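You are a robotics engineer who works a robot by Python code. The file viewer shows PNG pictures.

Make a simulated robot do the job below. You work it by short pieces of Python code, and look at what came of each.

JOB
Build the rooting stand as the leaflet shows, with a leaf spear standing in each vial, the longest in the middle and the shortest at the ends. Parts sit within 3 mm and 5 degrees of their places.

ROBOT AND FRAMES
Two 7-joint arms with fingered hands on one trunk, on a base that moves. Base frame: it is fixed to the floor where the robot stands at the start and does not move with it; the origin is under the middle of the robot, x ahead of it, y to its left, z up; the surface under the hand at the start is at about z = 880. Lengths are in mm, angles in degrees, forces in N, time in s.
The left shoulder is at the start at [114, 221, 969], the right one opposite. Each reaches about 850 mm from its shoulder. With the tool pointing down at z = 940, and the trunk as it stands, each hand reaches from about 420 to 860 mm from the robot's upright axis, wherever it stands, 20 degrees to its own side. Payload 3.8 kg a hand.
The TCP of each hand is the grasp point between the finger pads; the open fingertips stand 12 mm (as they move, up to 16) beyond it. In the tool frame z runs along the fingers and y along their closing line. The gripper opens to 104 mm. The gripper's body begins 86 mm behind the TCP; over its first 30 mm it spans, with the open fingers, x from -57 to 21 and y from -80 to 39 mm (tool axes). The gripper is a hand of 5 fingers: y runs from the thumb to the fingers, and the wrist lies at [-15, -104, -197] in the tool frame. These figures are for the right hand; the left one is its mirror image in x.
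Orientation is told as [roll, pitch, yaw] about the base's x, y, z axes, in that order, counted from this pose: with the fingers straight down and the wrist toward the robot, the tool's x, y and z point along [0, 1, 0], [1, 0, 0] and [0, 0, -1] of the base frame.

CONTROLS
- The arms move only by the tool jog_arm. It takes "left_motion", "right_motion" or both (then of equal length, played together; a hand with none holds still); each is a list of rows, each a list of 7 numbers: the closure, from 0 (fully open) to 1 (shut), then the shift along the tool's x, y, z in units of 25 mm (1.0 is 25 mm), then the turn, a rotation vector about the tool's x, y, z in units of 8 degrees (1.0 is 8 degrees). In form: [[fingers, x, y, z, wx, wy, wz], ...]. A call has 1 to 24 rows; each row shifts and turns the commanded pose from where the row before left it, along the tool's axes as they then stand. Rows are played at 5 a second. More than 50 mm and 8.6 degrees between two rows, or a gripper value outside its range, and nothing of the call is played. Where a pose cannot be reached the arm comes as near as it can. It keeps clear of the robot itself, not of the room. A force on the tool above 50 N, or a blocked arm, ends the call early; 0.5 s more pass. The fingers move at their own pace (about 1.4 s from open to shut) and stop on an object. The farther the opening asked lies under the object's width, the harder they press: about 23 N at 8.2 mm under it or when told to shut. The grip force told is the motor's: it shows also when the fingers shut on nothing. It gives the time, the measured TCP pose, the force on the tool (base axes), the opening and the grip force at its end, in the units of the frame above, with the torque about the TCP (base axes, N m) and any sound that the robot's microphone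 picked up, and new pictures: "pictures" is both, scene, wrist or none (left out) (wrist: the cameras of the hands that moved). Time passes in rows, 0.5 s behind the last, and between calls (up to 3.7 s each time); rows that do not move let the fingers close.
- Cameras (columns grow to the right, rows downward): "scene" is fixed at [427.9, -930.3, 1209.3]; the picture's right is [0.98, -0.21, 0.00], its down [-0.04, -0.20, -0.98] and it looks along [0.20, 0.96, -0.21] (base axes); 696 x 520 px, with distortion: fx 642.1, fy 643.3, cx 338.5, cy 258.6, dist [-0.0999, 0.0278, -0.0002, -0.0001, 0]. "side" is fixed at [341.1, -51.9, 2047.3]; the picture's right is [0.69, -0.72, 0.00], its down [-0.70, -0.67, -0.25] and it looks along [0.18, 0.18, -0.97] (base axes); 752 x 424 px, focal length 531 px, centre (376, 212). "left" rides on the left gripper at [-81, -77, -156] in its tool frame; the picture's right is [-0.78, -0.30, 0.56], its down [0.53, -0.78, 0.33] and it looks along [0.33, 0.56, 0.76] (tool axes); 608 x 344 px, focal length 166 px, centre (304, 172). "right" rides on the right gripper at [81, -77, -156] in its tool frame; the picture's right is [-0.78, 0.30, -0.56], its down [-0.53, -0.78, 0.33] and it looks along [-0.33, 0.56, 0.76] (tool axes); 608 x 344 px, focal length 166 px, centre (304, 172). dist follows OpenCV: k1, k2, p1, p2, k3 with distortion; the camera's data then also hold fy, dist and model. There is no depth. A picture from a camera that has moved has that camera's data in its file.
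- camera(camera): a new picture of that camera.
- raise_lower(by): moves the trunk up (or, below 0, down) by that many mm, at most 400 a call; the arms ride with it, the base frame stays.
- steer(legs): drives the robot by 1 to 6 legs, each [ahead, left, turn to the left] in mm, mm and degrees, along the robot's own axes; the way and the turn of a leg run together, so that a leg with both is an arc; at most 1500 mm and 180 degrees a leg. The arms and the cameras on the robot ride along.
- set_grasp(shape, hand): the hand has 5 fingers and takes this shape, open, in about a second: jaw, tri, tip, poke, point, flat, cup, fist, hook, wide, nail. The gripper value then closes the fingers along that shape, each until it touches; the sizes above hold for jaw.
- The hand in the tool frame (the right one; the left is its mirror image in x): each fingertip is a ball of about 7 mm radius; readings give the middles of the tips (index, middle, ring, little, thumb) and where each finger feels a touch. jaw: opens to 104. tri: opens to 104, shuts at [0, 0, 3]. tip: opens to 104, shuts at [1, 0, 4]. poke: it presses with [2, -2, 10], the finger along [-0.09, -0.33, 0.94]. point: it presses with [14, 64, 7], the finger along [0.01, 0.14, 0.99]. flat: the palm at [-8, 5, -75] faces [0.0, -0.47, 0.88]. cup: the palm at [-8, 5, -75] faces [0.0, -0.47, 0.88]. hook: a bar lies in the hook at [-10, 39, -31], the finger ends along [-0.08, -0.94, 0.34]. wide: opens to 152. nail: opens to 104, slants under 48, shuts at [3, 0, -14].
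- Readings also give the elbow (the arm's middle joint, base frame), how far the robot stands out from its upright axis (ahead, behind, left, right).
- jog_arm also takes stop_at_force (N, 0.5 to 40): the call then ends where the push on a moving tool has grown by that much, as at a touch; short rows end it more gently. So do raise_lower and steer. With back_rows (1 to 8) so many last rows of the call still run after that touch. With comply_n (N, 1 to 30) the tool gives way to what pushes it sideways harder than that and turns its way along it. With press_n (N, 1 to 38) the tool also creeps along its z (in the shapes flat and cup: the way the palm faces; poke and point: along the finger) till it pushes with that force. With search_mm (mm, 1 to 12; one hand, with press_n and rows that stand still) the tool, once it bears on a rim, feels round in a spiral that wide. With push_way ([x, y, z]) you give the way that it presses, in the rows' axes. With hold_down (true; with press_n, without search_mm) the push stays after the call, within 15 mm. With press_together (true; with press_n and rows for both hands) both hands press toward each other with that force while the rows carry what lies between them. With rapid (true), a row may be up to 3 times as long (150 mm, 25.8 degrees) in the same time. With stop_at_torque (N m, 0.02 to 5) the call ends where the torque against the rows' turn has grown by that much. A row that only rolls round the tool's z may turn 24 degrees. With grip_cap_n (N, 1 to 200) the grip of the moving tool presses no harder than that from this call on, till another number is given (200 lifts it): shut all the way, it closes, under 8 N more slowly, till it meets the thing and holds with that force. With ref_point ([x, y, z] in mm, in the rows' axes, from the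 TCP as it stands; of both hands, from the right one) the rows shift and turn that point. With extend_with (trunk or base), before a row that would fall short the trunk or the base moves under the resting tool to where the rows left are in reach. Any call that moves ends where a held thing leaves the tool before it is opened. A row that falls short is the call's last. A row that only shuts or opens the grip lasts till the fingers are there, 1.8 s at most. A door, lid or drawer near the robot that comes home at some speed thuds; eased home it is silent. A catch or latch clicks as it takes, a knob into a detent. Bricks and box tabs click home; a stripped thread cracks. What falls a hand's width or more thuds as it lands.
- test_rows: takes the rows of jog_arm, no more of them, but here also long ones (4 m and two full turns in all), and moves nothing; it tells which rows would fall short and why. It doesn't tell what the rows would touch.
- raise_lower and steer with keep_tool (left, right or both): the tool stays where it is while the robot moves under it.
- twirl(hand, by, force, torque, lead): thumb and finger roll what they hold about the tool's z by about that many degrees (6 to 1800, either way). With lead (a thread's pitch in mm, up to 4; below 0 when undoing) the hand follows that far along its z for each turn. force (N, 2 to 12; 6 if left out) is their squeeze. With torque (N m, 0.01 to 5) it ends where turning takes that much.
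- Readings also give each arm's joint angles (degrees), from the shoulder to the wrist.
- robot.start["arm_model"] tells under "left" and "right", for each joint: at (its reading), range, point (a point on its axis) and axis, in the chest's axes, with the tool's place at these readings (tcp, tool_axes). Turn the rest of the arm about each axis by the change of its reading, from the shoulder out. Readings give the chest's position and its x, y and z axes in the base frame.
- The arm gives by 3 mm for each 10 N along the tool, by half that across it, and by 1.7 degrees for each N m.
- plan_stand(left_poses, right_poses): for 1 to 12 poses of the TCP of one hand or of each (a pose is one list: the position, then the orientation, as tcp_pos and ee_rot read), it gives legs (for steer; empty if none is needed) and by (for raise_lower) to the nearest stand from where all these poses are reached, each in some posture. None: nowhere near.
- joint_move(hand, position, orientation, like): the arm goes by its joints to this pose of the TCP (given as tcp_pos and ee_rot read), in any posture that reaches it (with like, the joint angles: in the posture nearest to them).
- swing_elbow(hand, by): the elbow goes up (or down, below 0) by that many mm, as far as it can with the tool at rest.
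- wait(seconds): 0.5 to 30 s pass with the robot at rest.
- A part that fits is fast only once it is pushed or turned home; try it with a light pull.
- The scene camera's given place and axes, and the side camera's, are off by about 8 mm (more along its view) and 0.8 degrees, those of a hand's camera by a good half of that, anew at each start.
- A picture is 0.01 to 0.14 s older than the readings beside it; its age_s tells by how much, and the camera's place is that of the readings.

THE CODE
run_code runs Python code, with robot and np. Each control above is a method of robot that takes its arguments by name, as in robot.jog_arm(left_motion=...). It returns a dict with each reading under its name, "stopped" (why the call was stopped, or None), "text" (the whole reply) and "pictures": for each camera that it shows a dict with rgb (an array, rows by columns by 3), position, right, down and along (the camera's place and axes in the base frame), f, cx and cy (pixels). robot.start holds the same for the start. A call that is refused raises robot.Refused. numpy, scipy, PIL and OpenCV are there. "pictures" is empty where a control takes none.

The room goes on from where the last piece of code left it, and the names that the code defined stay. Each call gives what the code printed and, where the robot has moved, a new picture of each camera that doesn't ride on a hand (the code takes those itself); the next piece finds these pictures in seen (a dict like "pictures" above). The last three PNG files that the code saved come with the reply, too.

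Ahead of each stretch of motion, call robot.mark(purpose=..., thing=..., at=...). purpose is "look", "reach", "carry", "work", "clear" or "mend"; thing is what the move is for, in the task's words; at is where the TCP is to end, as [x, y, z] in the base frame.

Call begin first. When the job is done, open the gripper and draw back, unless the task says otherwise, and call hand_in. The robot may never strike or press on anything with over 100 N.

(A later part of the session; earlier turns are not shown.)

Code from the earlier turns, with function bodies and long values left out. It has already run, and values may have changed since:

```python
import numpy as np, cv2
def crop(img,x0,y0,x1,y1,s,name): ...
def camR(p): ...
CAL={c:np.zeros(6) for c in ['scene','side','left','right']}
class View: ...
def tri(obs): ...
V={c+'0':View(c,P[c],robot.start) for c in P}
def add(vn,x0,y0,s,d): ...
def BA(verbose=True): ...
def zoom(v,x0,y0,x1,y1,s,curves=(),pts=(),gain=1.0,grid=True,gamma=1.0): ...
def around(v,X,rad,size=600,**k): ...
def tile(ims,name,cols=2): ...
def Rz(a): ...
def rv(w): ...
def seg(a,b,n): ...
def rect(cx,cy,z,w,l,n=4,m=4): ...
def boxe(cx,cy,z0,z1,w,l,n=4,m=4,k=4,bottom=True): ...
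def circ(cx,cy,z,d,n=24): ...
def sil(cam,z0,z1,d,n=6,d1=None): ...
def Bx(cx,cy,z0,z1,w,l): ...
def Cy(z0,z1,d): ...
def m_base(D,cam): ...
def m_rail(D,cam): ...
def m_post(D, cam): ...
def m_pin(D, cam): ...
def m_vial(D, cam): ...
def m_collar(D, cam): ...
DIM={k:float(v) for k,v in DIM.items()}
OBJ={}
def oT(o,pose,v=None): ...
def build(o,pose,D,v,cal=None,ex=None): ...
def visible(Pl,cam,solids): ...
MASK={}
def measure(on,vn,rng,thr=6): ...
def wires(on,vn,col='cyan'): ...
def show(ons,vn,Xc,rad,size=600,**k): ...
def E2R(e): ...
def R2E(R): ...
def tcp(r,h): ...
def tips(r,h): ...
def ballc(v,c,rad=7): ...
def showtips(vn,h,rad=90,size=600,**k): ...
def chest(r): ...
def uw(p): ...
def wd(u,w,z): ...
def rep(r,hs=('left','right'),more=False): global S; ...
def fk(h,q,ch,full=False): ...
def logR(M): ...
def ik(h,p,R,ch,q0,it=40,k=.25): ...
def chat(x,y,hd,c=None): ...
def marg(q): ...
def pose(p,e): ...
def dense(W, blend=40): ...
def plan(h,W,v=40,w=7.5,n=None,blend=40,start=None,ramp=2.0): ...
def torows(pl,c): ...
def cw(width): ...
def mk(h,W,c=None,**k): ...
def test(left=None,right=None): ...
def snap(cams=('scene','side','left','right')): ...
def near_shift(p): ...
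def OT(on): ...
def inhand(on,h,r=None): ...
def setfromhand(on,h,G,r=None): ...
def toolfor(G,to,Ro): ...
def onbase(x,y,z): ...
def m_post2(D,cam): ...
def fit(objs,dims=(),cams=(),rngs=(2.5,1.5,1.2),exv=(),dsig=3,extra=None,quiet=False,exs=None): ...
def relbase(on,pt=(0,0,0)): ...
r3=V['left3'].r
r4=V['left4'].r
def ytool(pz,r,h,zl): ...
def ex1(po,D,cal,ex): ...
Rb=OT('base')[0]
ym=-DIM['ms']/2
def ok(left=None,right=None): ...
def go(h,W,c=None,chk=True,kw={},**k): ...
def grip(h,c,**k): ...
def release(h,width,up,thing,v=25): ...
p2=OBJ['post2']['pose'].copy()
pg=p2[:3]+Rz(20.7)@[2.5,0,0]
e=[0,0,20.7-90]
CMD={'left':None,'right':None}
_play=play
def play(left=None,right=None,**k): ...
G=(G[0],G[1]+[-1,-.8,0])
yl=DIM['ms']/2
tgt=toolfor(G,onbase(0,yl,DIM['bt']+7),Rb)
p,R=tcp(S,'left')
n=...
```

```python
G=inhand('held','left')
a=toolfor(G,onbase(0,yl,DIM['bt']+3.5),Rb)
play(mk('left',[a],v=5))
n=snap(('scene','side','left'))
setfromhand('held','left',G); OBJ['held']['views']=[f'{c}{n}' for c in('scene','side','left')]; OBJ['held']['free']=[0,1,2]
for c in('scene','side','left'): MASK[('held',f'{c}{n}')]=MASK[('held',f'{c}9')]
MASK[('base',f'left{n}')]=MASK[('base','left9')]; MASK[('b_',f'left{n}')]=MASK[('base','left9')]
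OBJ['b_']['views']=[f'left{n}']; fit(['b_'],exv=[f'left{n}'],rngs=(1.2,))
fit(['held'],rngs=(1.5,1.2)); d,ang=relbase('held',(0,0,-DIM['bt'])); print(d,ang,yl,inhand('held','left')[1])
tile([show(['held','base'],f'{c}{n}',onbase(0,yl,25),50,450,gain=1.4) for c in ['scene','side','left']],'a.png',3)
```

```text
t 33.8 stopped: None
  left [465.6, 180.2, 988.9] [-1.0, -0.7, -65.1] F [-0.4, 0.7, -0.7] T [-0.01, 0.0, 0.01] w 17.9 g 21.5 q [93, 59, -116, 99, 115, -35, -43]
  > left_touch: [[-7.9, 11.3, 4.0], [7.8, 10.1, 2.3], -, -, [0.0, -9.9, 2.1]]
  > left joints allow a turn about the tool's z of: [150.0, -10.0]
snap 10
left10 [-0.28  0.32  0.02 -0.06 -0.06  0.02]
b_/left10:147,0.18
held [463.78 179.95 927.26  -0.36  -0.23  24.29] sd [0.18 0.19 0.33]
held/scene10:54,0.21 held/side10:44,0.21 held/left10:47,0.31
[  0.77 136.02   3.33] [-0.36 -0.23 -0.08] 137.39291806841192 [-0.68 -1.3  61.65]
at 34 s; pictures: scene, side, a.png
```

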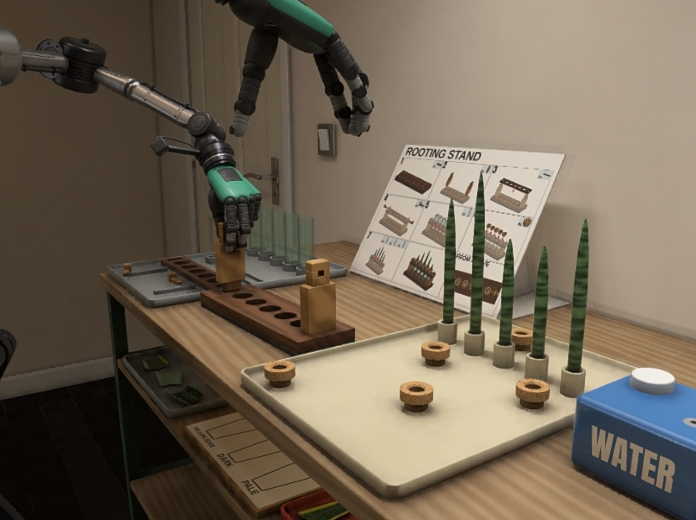

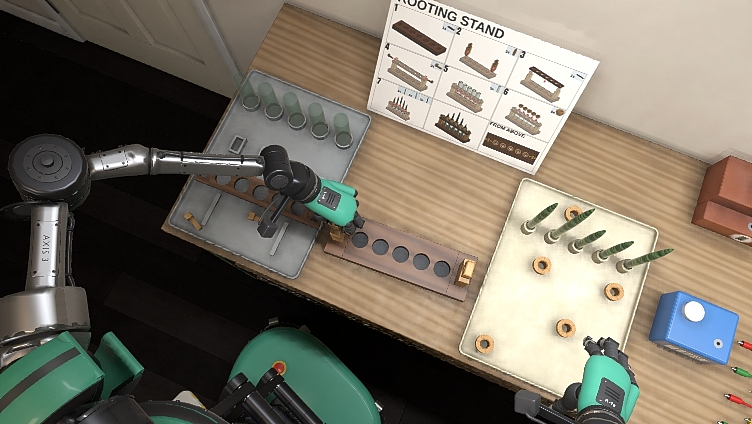

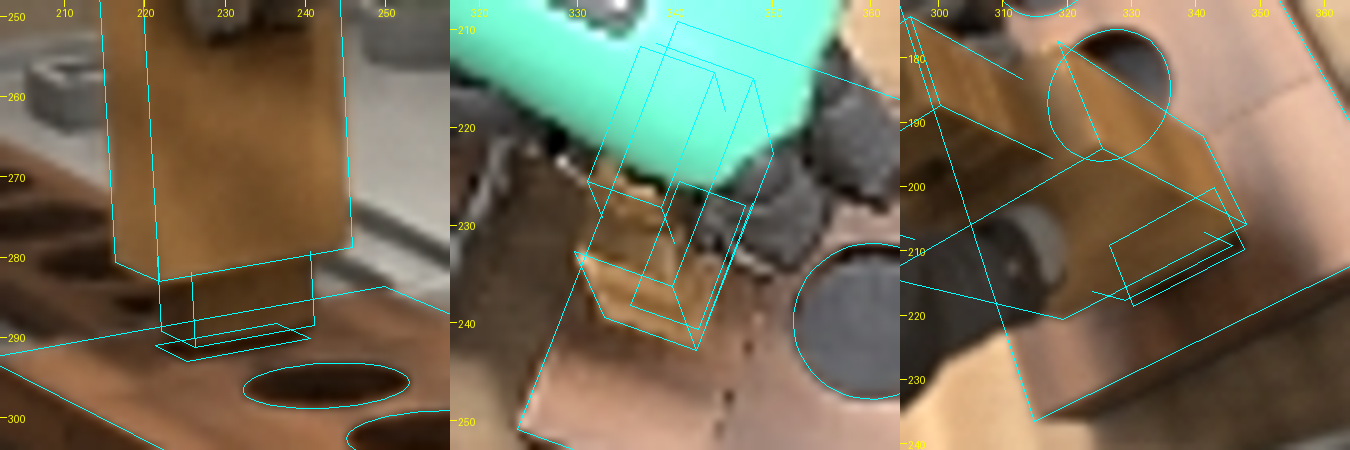

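```python
p,R=tcp(S,'left'); cor=np.array([-d[0],yl-d[1],0])*.9
rows=mk('left',[(p+Rb@cor+[0,0,-1],R),(p+Rb@cor+[0,0,-26],R)],v=[1.5,5],blend=.5,ramp=1)
z0=p[2]; r=play(rows,stop_at_force=8)
print('sank',z0-S['left_tcp_pos'][2],'of',d[2]+DIM['bt'])
```

```text
t 36.1 stopped: stopped in row 8 (left hand): the force on the tool changed by as much as was asked; the commanded pose now lies on the row's line, as far along as the tool got
  left [464.3, 181.5, 968.7] [-1.0, -0.7, -65.1] F [-0.1, -0.3, 1.6] T [-0.02, 0.0, 0.0] w 18.1 g 21.9 q [90, 58, -115, 97, 115, -33, -45]
  > left_touch: [[-7.6, 11.0, 4.1], [7.9, 11.7, 2.9], -, -, [-0.3, -11.3, 2.1]]
  > left joints allow a turn about the tool's z of: [140.0, -10.0]
  > stopped in row 8 (left hand): the force on the tool changed by as much as was asked; the commanded pose now lies on the row's line, as far along as the tool got
sank 20.199999999999932 of 20.04550393448968
at 36 s; pictures: scene, side
```

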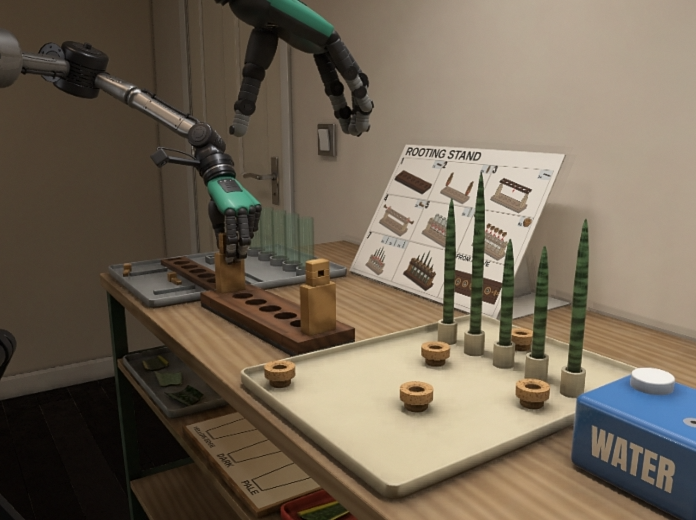

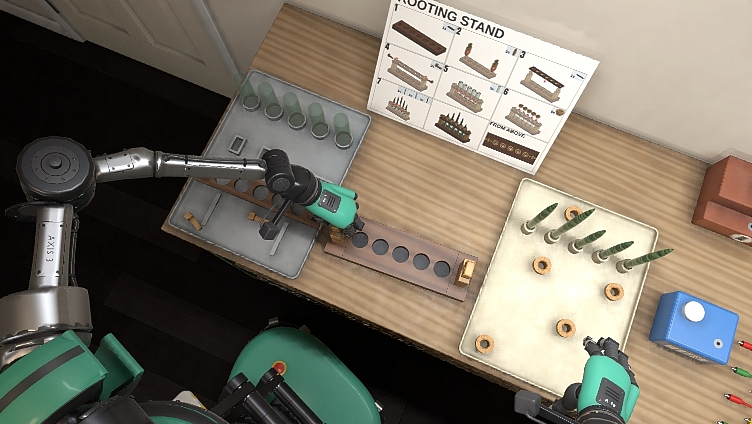

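```python
release('left',42,62,'second post')
Rr,tr=OT('rail'); print(OBJ['rail']['pose'],(OT('pinA')[1]-tr)@Rr)
e=[0,0,OBJ['rail']['pose'][5]]; pg=tr+Rr@[0,2,0]
robot.mark(purpose='reach',thing='top rail',at=[pg[0],pg[1],899])
p,R=tcp(S,'left')
go('left',[pose([(p[0]+pg[0])/2,(p[1]+pg[1])/2,1035],[0,0,-20]),pose([pg[0],pg[1],935],e)],c=lambda u:cw(42+26*min(1,u)),start=CMD['left'],blend=70,kw=dict(more=True))
n=snap()
OBJ['postL']=dict(model=m_post,pose=np.r_[onbase(0,yl,0),0,0,OBJ['base']['pose'][5]],views=[f'scene{n}',f'side{n}'],free=[0,1,2,3,4,5])
zoom(V[f'left{n}'],0,0,608,344,2.3,curves=[w for on in ['rail','pinA','postL','base'] for w in wires(on,f'left{n}')]).save('a.png')
tile([show(['postL','rail','pinA'],f'{c}{n}',[430,280,940],130,650,gain=1.4) for c in ['scene','side']],'b.png')
```

```text
t 38.7 stopped: None
  left [462.9, 182.0, 1031.0] [-0.9, -0.7, -65.1] F [0.4, 0.4, -0.3] T [0.0, -0.01, 0.0] w 43.3 g 0.1 q [96, 62, -112, 102, 113, -40, -39]
  > left joints allow a turn about the tool's z of: [150.0, -20.0]
[402.63 379.03 899.07   0.     0.    22.12] [-57.13  -5.97 -11.48]
t 41.8 stopped: None
  left [398.2, 380.5, 934.7] [0.1, -0.2, 22.6] F [0.5, -0.1, -0.6] T [-0.01, 0.01, 0.0] w 64.6 g 0.1 q [92, 85, -126, 119, 27, -50, 88]
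   tips [[-8.6, 41.2, 4.0], [7.6, 41.2, 4.3], [25.3, -7.0, -55.7], [37.0, -7.7, -61.9], [-0.3, -41.5, 1.9]]
  > left joints allow a turn about the tool's z of: [30.0, -110.0]
snap 11
at 42 s; pictures: scene, side, a.png, b.png
```

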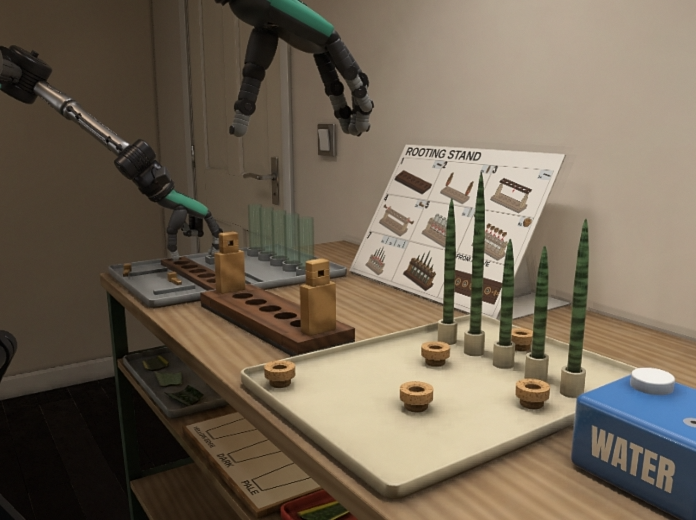

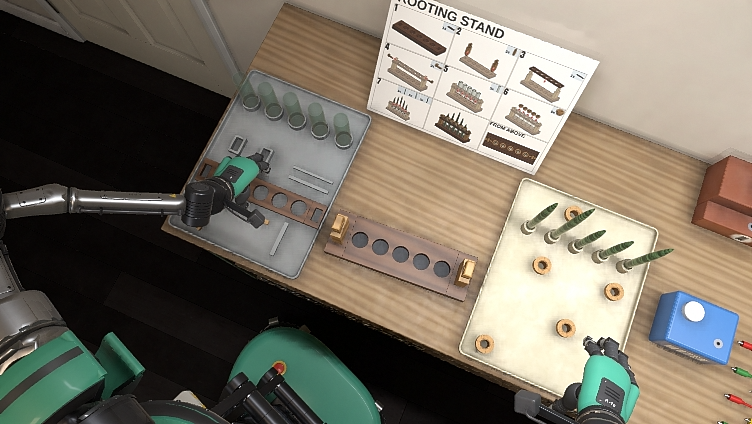

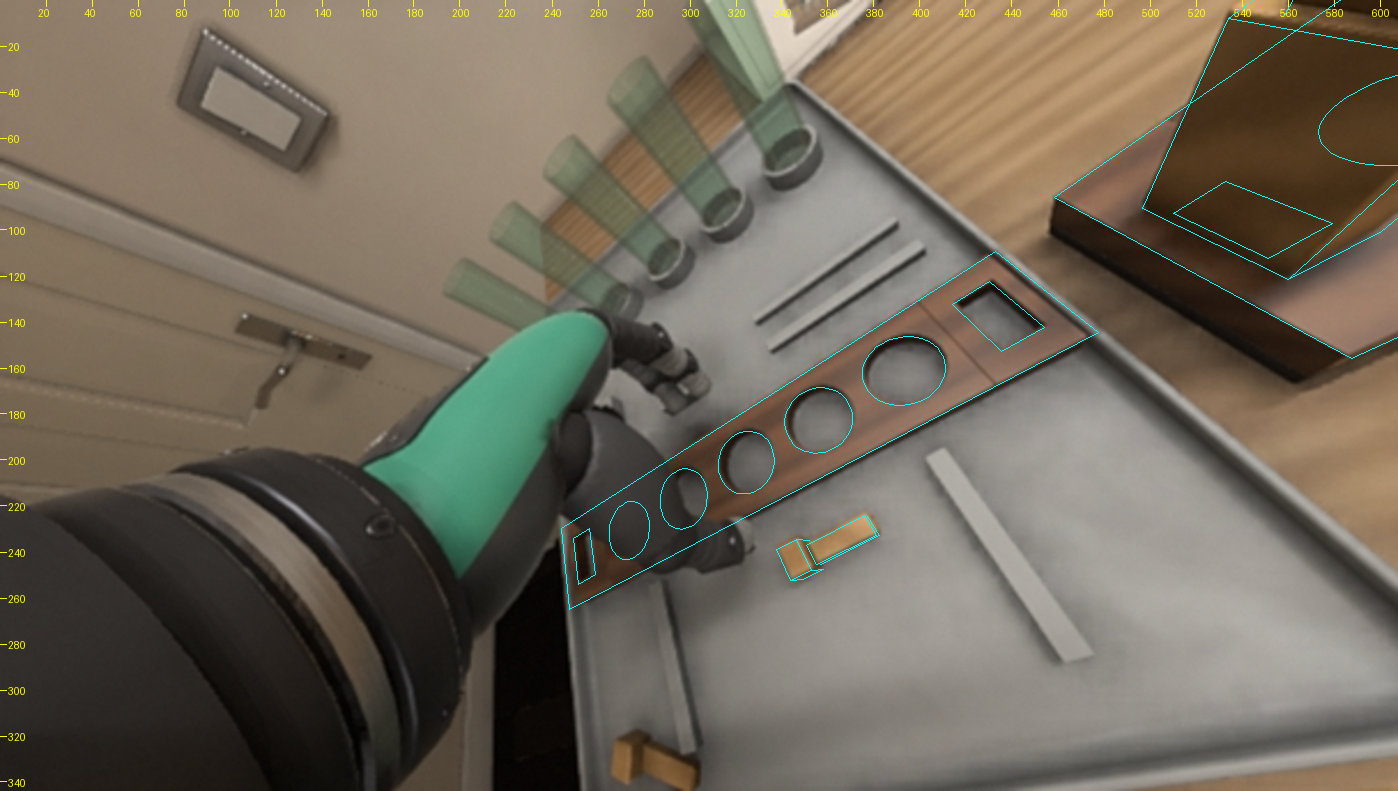

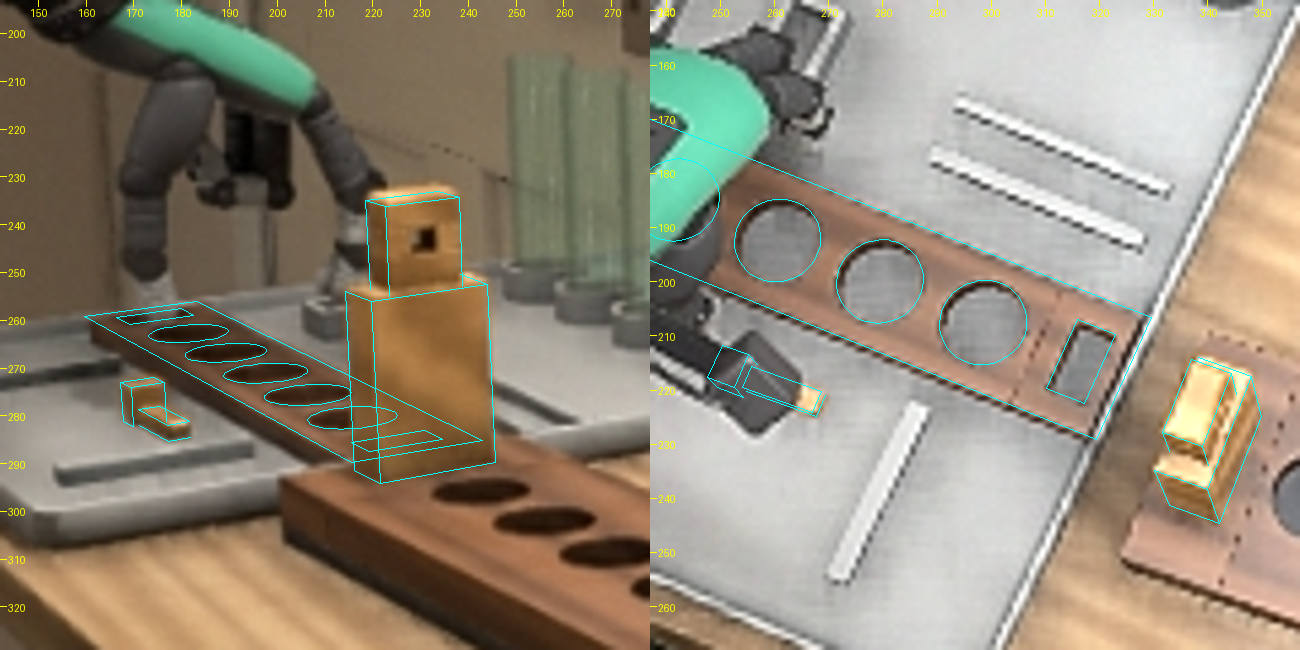

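```python
MASK['left11']=[[(0,130),(265,130),(310,160),(300,200),(312,222),(330,228),(328,246),(285,252),(240,235),(0,344)]]
OBJ['rail']['views']+=['left11']; OBJ['pinA']['views']+=['left11']; OBJ['pinB']['views']+=['left11']
fit(['rail','pinA','pinB'],exv=['left11'],dims=['sw','st','rd','rw'],rngs=(1.2,))
Rr,tr=OT('rail'); pg=tr+Rr@[0.3,2,0]; Rt=E2R([0,0,OBJ['rail']['pose'][5]])@rv([-2,0,0])
go('left',[(np.r_[pg[:2],918],Rt),(np.r_[pg[:2],898.3],Rt)],c=cw(66),v=[10,6],blend=8,ramp=1,kw=dict(stop_at_force=3,more=True))
n=snap(('scene','left'))
tile([show(['rail','pinA'],f'{c}{n}',tr,75,650,gain=1.5) for c in ['scene','left']],'a.png')
print(inhand('rail','left'))
```

```text
rail [402.67 379.05 899.01   0.     0.    22.11] sd [0.06 0.07 0.1  0.04]
pinA [351.91 351.97 887.52   0.     0.    24.56] sd [0.15 0.19 0.25 0.46]
pinB [253.26 452.71 886.96   0.     0.    -2.35] sd [0.16 0.17 0.28 0.42]
{'sw': 31.5, 'st': 17.5, 'rd': 35.9, 'rw': 55.9}
left11 [-0.4   0.48 -0.19 -0.07 -0.06  0.03]
rail/scene0:207,0.18 rail/left0:201,0.28 rail/left2:206,0.24 rail/side2:209,0.18 rail/left3:202,0.19 rail/left11:114,0.22 pinA/scene0:51,0.20 pinA/side0:56,0.27 pinA/left0:57,0.22 pinA/left2:51,0.36 pinA/left11:46,0.23 pinB/scene0:51,0.30 pinB/side0:57,0.20 pinB/left0:50,0.19 pinB/left2:54,0.34 pinB/left11:20,0.24
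t 43.7 stopped: None
  left [403.0, 381.1, 898.3] [0.0, -1.5, 21.8] F [1.0, -0.2, -0.3] T [0.03, 0.0, 0.03] w 64.6 g 0.0 q [86, 80, -127, 114, 19, -46, 97]
   tips [[-8.1, 40.5, 4.5], [7.8, 39.1, 3.7], [25.3, -7.0, -55.7], [37.0, -7.7, -61.9], [-0.2, -42.0, 2.7]]
  > left joints allow a turn about the tool's z of: [30.0, -120.0]
snap 12
(array([[ 0.01,  1.  ,  0.  ],
       [ 1.  , -0.01,  0.03],
       [ 0.03, -0.  , -1.  ]]), array([-1.78, -1.05, -0.73]))
at 44 s; pictures: scene, side, a.png
```

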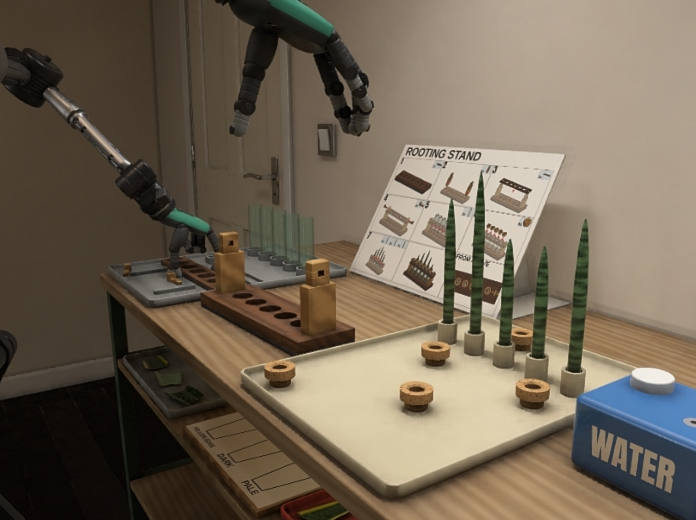

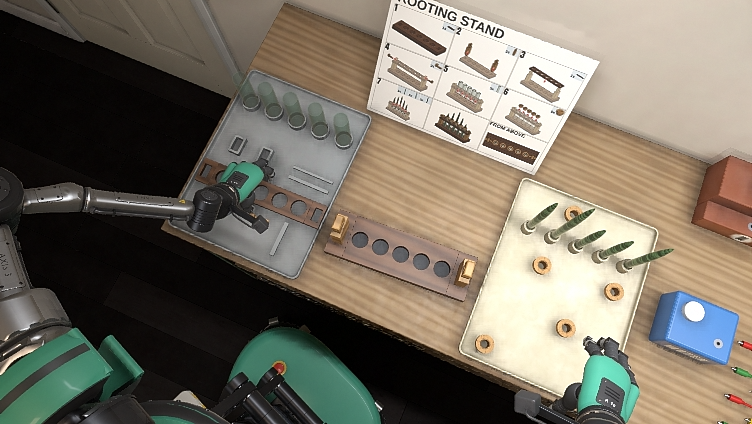

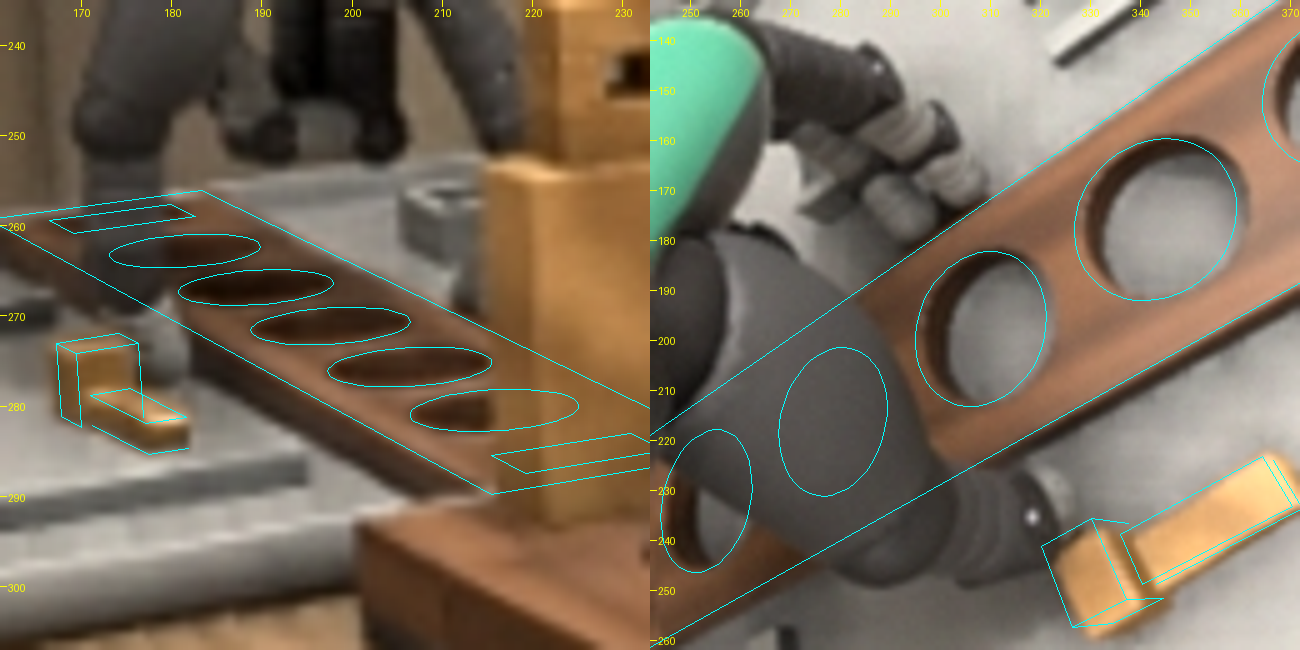

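```python
r=play([[.55,0,0,.6/25,0,0,0],[.55,0,0,0,0,0,0]],more=True)
n=snap(('scene','left'))
tile([show(['rail','pinA'],f'{c}{n}',tr,110,650,gain=1.5) for c in ['scene','left']],'a.png')
```

```text
t 45.3 stopped: None
  left [403.0, 381.1, 898.6] [0.0, -1.5, 21.8] F [-0.2, 0.2, 2.0] T [0.01, 0.04, 0.0] w 49.2 g 8.2 q [86, 80, -127, 114, 19, -46, 97]
   tips [[-9.3, 31.6, 4.7], [9.3, 33.1, 3.9], [24.7, -6.5, -62.1], [35.6, -8.1, -67.2], [-0.5, -32.8, 3.5]]
  > left_touch: [[-9.3, 27.8, 3.8], [9.2, 27.8, 4.9], -, -, [-0.7, -28.4, 3.6]]
  > left joints allow a turn about the tool's z of: [30.0, -120.0]
snap 13
at 45 s; pictures: scene, side, a.png
```

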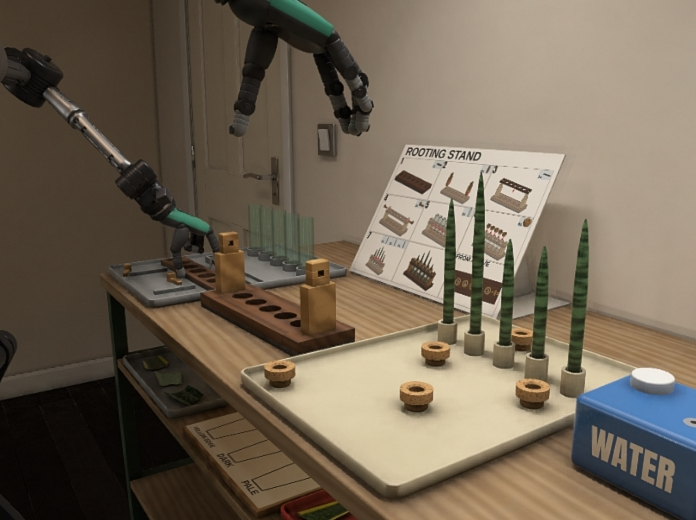

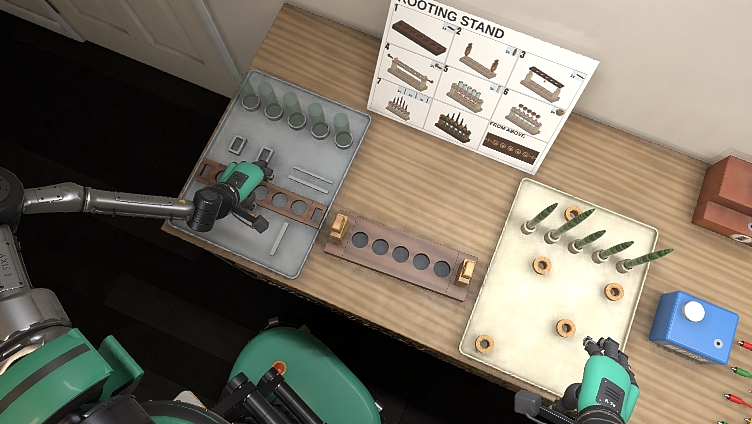

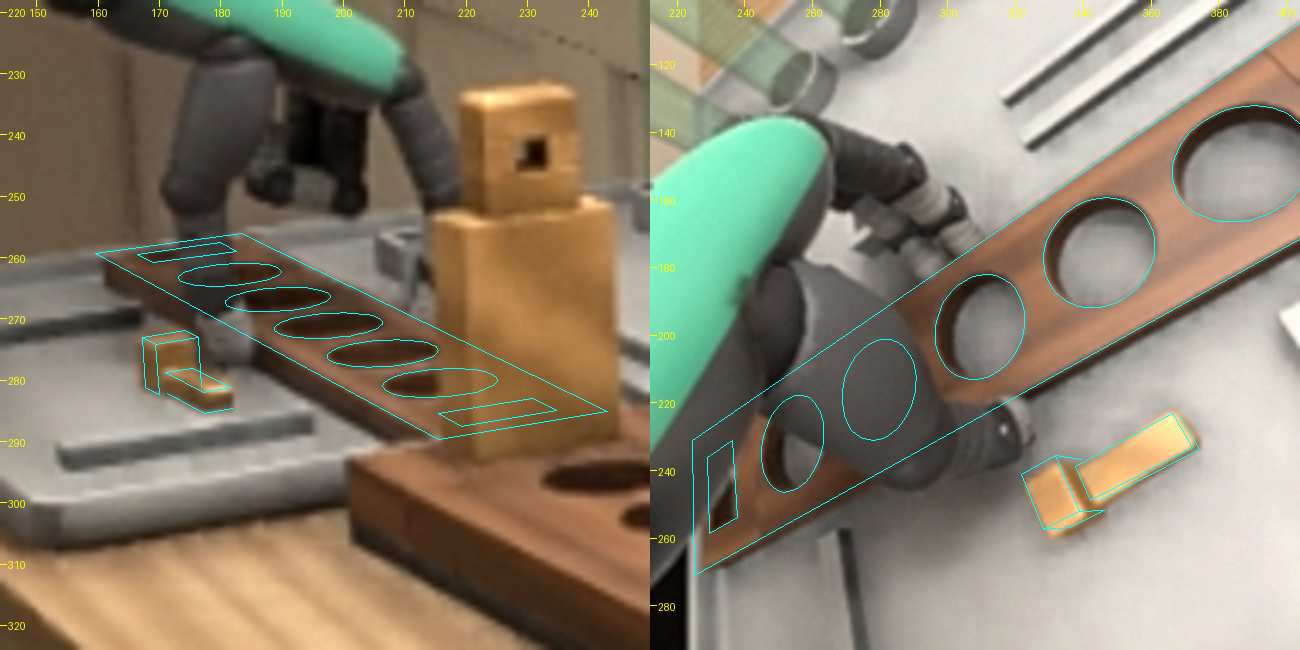

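```python
G=inhand('rail','left'); p,R=tcp(S,'left')
ZS=DIM['ph']; ZT=DIM['ph']+DIM['th']+.5
tgt=toolfor(G,onbase(0,0,ZT+9+12),Rb)
robot.mark(purpose='carry',thing='top rail',at=toolfor(G,onbase(0,0,ZS+12),Rb)[0].tolist())
r=play([[.7,0,0,0,0,0,0]],more=True)
if S['left_finger_force']>12:
    go('left',[(p+[0,0,152],R),(tgt[0]+[0,0,18],tgt[1]),tgt],v=[28,36,12],blend=[22,15],start=CMD['left'],kw=dict(more=True))
    n=snap(); OBJ['railH']=dict(model=m_rail,pose=None,views=[],free=[0,1,2,3,4,5]); setfromhand('railH','left',G)
    zoom(V[f'left{n}'],150,0,608,344,3,curves=[w for on in ['railH','postR','postL','base'] for w in wires(on,f'left{n}')]).save('a.png')
    tile([show(['postL','railH','postR'],f'{c}{n}',onbase(0,-30,90),190,700,gain=1.4) for c in ['scene','side','right']],'b.png')
```

```text
t 46.0 stopped: None
  left [402.8, 380.8, 898.5] [0.0, -1.4, 21.8] F [0.3, 0.2, 1.6] T [-0.01, 0.09, 0.01] w 47.3 g 23.8 q [86, 80, -127, 114, 19, -46, 97]
   tips [[-9.3, 31.6, 4.7], [9.0, 32.2, 4.0], [24.0, -4.4, -64.7], [37.2, -4.9, -69.2], [1.2, -33.5, 2.5]]
  > left_mean force: [-0.12, -0.21, 1.92]
  > left_touch: [[-8.5, 26.7, 3.3], [8.7, 28.3, 4.2], -, -, [-0.1, -28.9, 4.1]]
  > right_mean force: [0.1, 0.03, 0.23]
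  > left joints allow a turn about the tool's z of: [30.0, -120.0]
t 50.4 stopped: None
  left [518.1, 57.5, 1029.1] [0.2, -1.4, 24.1] F [-0.1, 0.5, -0.7] T [0.02, 0.03, 0.0] w 45.7 g 22.4 q [90, 25, -105, 97, 49, -82, 105]
   tips [[-9.3, 31.6, 4.7], [9.0, 32.2, 4.0], [24.9, -4.0, -64.0], [37.2, -4.9, -69.2], [0.2, -31.6, 3.1]]
  > left_touch: [[-8.9, 28.7, 3.7], [9.0, 28.1, 3.8], -, -, [-0.2, -27.8, 2.9]]
  > left joints allow a turn about the tool's z of: [180.0, -110.0]
snap 14
at 50 s; pictures: scene, side, a.png, b.png
```

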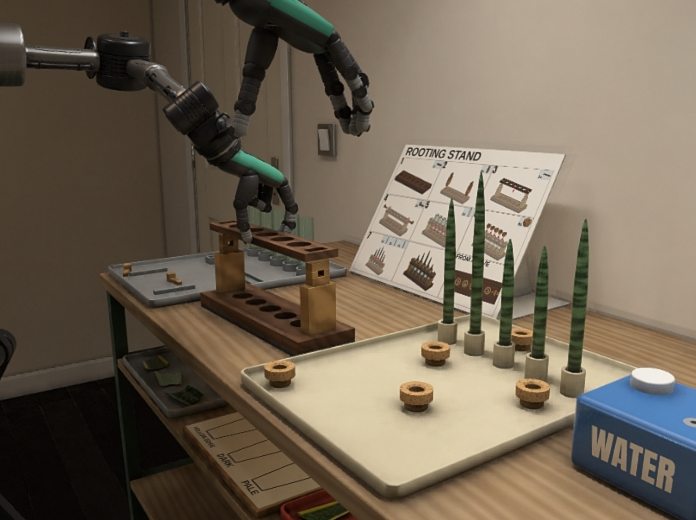

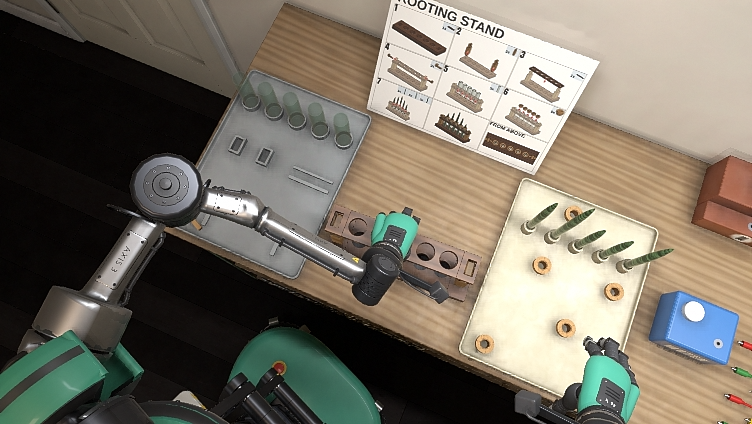

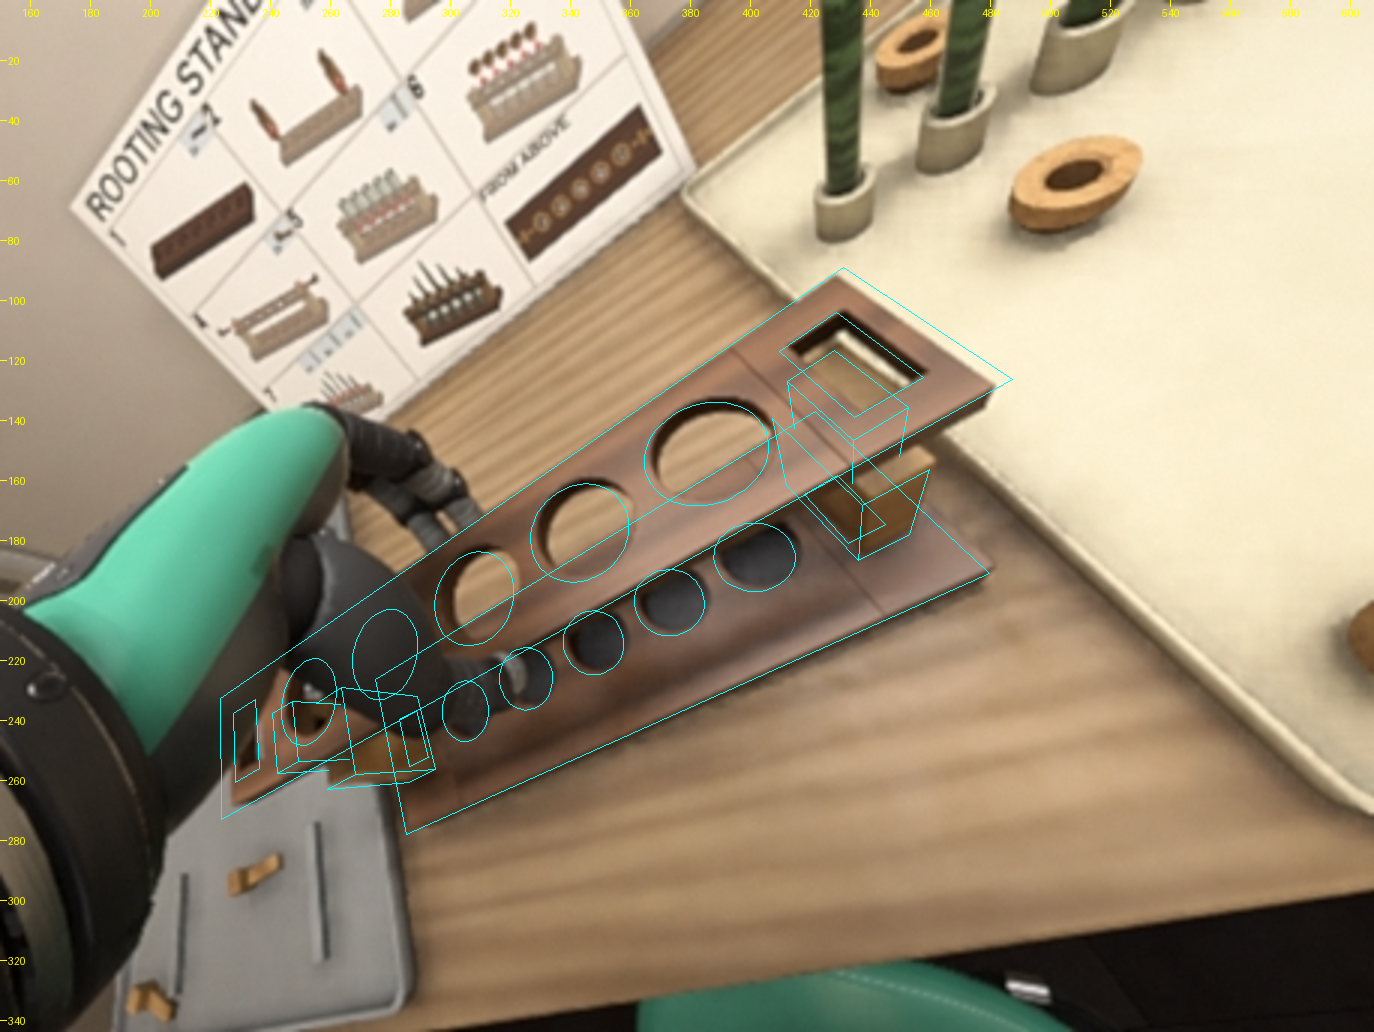

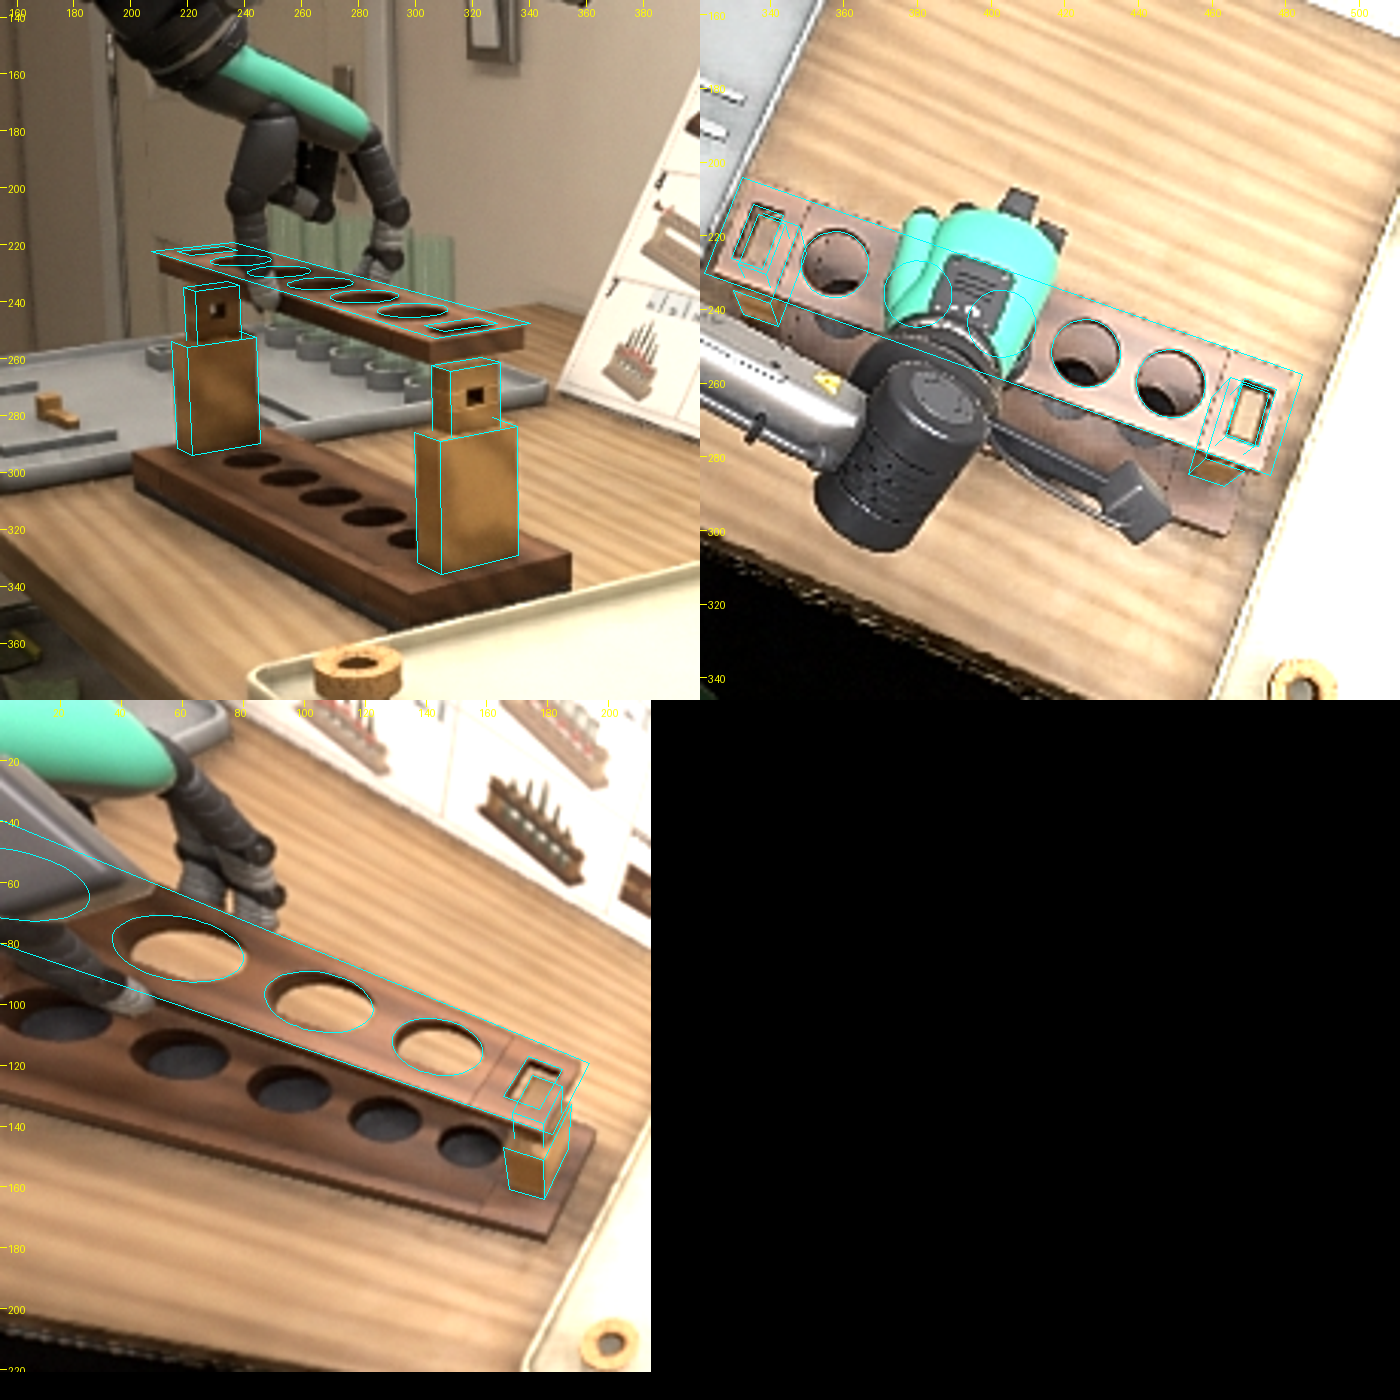

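```python
DIM['rl']=303.
OBJ['railH']['views']=[f'{c}14' for c in CAL]
MASK['side14']=[[(300,235),(360,250),(372,240),(374,208),(420,205),(418,245),(405,268),(452,282),(450,305),(360,310),(300,280)]]
MASK['left14']=[[(150,130),(265,130),(312,160),(312,176),(283,188),(300,216),(326,215),(326,232),(285,247),(258,235),(243,225),(225,262),(150,344)]]
MASK['right14']=[[(0,0),(60,0),(95,70),(85,78),(52,65),(25,78),(55,100),(45,106),(0,95)]]
MASK[('railH','scene14')]=[[(233,200),(255,200),(255,245),(233,245)],[(280,200),(300,200),(300,236),(280,236)]]
fit(['railH'],dims=['rl'],rngs=(2.5,1.5),quiet=True)
OBJ['postL']['views']=['scene11','side11','left11']; OBJ['postR']['views']=['scene11','side11','right11']
MASK[('base','left14')]=[[(200,100),(440,80),(490,125),(462,150),(455,180),(436,189),(415,165),(300,225),(297,258),(200,290)]]
MASK[('base','left11')]=[[(494,92),(533,0),(608,0),(608,85),(560,124)]]
OBJ['base']['views']=['scene0','left0','right0','side2','left2','right2','left4','right4','left9','left11','left14']
MASK['left12']=[[(0,130),(265,130),(310,160),(305,180),(285,190),(300,222),(322,222),(328,236),(315,250),(280,252),(240,230),(0,344)]]
OBJ['rail']['views']+=['left12']
OBJ['held4']=dict(model=m_post2,pose=np.array([573.8,-67,936.2,.26,-.05,22.6]),views=['scene4','side4','left4','right4'],free=[0,1,2,3,4,5])
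for c in CAL: MASK[('held4',c+'4')]=MASK[('held',c+'4')]
r13=V['left13'].r; r14=V['left14'].r
def ex1(po,D,cal,ex): return np.array([(ytool(po['post1'],r3,'left',59)-.45)/.35,(ytool(po['held4'],r4,'left',59)-.1)/.35,(ytool(po['railH'],r14,'left',-4)-.3)/.35])
EXV=['left0','left2','left3','left4','left9','left11','left12','left14','right0','right2','right4','right11','right14']
fit(['base','rail','post1','post2','k1','k2','k3','k4','held4','railH','postL','postR'],dims=['rl','ph','th','tw','tt','ms','hs'],cams=list(CAL),exv=EXV,rngs=(1.8,1.2),extra=ex1)
Rb=OT('base')[0]; yl=DIM['ms']/2; ym=-yl; ZS=DIM['ph']; ZT=DIM['ph']+DIM['th']
for on in['postL','postR']: print(on,relbase(on)[0],relbase(on,(0,0,ZT)))
print('slots',relbase('railH',(0,yl,-12)),relbase('railH',(0,-yl,-12))[0],inhand('railH','left')[1])
zoom(V[f'left{n}'],200,70,500,290,4,curves=[w for on in ['railH','postR','postL','base'] for w in wires(on,f'left{n}')]).save('a.png')
```

```text
base [520.24  55.62 905.59   0.     0.    24.38] sd [0.23 0.21 1.72 0.06]
rail [403.53 379.01 897.58   0.     0.    22.06] sd [0.23 0.2  1.73 0.06]
post1 [469.01 437.2  904.02   0.     0.    20.4 ] sd [0.3  0.23 1.79 0.51]
post2 [444.03 502.25 903.88   0.     0.    20.34] sd [0.33 0.24 1.8  0.25]
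k1 [ 505.9  -199.14  909.87    0.      0.      0.  ] sd [0.4  0.4  1.73]
k2 [ 715.05 -178.72  909.57    0.      0.      0.  ] sd [0.43 0.4  1.75]
k3 [ 647.98 -299.31  909.78    0.      0.      0.  ] sd [0.46 0.44 1.74]
k4 [ 778.31 -324.74  909.64    0.      0.      0.  ] sd [0.55 0.5  1.76]
held4 [574.85 -67.41 934.33   0.2   -0.1   22.83] sd [0.33 0.3  1.74 0.18 0.21 0.5 ]
railH [ 519.76   56.4  1026.81    0.54   -0.33   23.99] sd [0.22 0.24 1.72 0.06 0.26 0.08]
postL [463.5  181.46 905.48   0.24   0.05  24.23] sd [0.37 0.39 1.75 0.32 0.25 0.58]
postR [577.21 -69.76 905.24   0.1    0.21  24.98] sd [0.39 0.4  1.76 0.23 0.27 0.45]
{'rl': 306.0, 'ph': 69.6, 'th': 32.8, 'tw': 29.6, 'tt': 15.8, 'ms': 275.6, 'hs': 46.9}
scene [ 1.52 -0.   -4.17 -0.86 -0.27  0.56] sd [0.97 1.87 1.18 0.06 0.05 0.08]
side [-1.64 -0.71  7.34 -0.07 -0.26 -0.27] sd [1.47 1.83 1.76 0.09 0.07 0.05]
left [-2.81  5.43 -1.42 -0.27 -0.02  0.38] sd [0.99 0.64 1.32 0.05 0.06 0.05]
right [-0.6  -4.05  2.62  0.17  0.13  0.13] sd [1.1  1.17 1.44 0.13 0.09 0.09]
left0 [ 0.53 -0.14  0.03 -0.02  0.09 -0.01]
left2 [ 0.31  0.1  -0.28  0.03  0.06  0.03]
left3 [-0.25 -0.42  0.38  0.05 -0.07 -0.03]
left4 [ 0.31  0.23 -0.02 -0.03  0.06  0.  ]
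left9 [-0.29 -0.05  0.09  0.02 -0.05  0.02]
left11 [ 0.16 -0.02 -0.5  -0.    0.05 -0.02]
left12 [-0.44 -0.31  0.28  0.03 -0.07 -0.03]
left14 [-0.34  0.67  0.01 -0.09 -0.08  0.05]
right0 [-0.05  0.17 -0.02 -0.05 -0.01 -0.02]
right2 [ 0.04 -0.12  0.04  0.02  0.01  0.03]
right4 [ 0.06 -0.11  0.06  0.03  0.02  0.02]
right11 [-0.05 -0.05 -0.06  0.02 -0.02  0.01]
right14 [-0.01  0.07 -0.   -0.   -0.   -0.03]
base/scene0:218,0.08 base/left0:214,0.19 base/right0:216,0.18 base/side2:220,0.27 base/left2:214,0.41 base/right2:185,0.08 base/left4:102,0.15 base/right4:150,0.08 base/left9:150,0.19 base/left11:9,0.41 base/left14:109,0.13 rail/scene0:207,0.19 rail/left0:200,0.29 rail/left2:206,0.22 rail/side2:209,0.20 rail/left3:204,0.21 rail/left11:136,0.16 rail/left12:137,0.14 post1/scene0:75,0.34 post1/left0:43,0.18 post1/left2:63,0.27 post1/side2:59,0.29 post2/scene0:54,0.20 post2/left0:30,0.20 post2/left2:58,0.30 post2/side2:63,0.28 post2/left3:71,0.32 k1/scene0:77,0.16 k1/side0:21,0.20 k1/right2:59,0.29 k2/scene0:75,0.20 k2/side0:61,0.18 k2/right2:65,0.19 k3/scene0:76,0.17 k3/side0:61,0.18 k3/right2:61,0.29 k4/scene0:75,0.16 k4/side0:61,0.17 k4/right2:70,0.21 held4/scene4:69,0.18 held4/side4:47,0.20 held4/left4:54,0.20 held4/right4:58,0.19 railH/scene14:161,0.17 railH/side14:151,0.16 railH/left14:126,0.16 railH/right14:108,0.19 postL/scene11:78,0.18 postL/side11:77,0.24 postL/left11:19,0.14 postR/scene11:72,0.16 postR/side11:79,0.17 postR/right11:74,0.19
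postL [  0.26 138.05  -0.11] (array([  0.36, 137.62, 102.27]), array([ 0.24,  0.05, -0.15]))
postR [   0.13 -137.71   -0.35] (array([   0.5 , -137.88,  102.03]), array([0.1 , 0.21, 0.6 ]))
slots (array([  0.89, 138.8 , 110.51]), array([ 0.54, -0.33, -0.39])) [  -0.97 -136.75  107.93] [-1.69  1.02  2.31]
at 50 s; pictures: a.png
```

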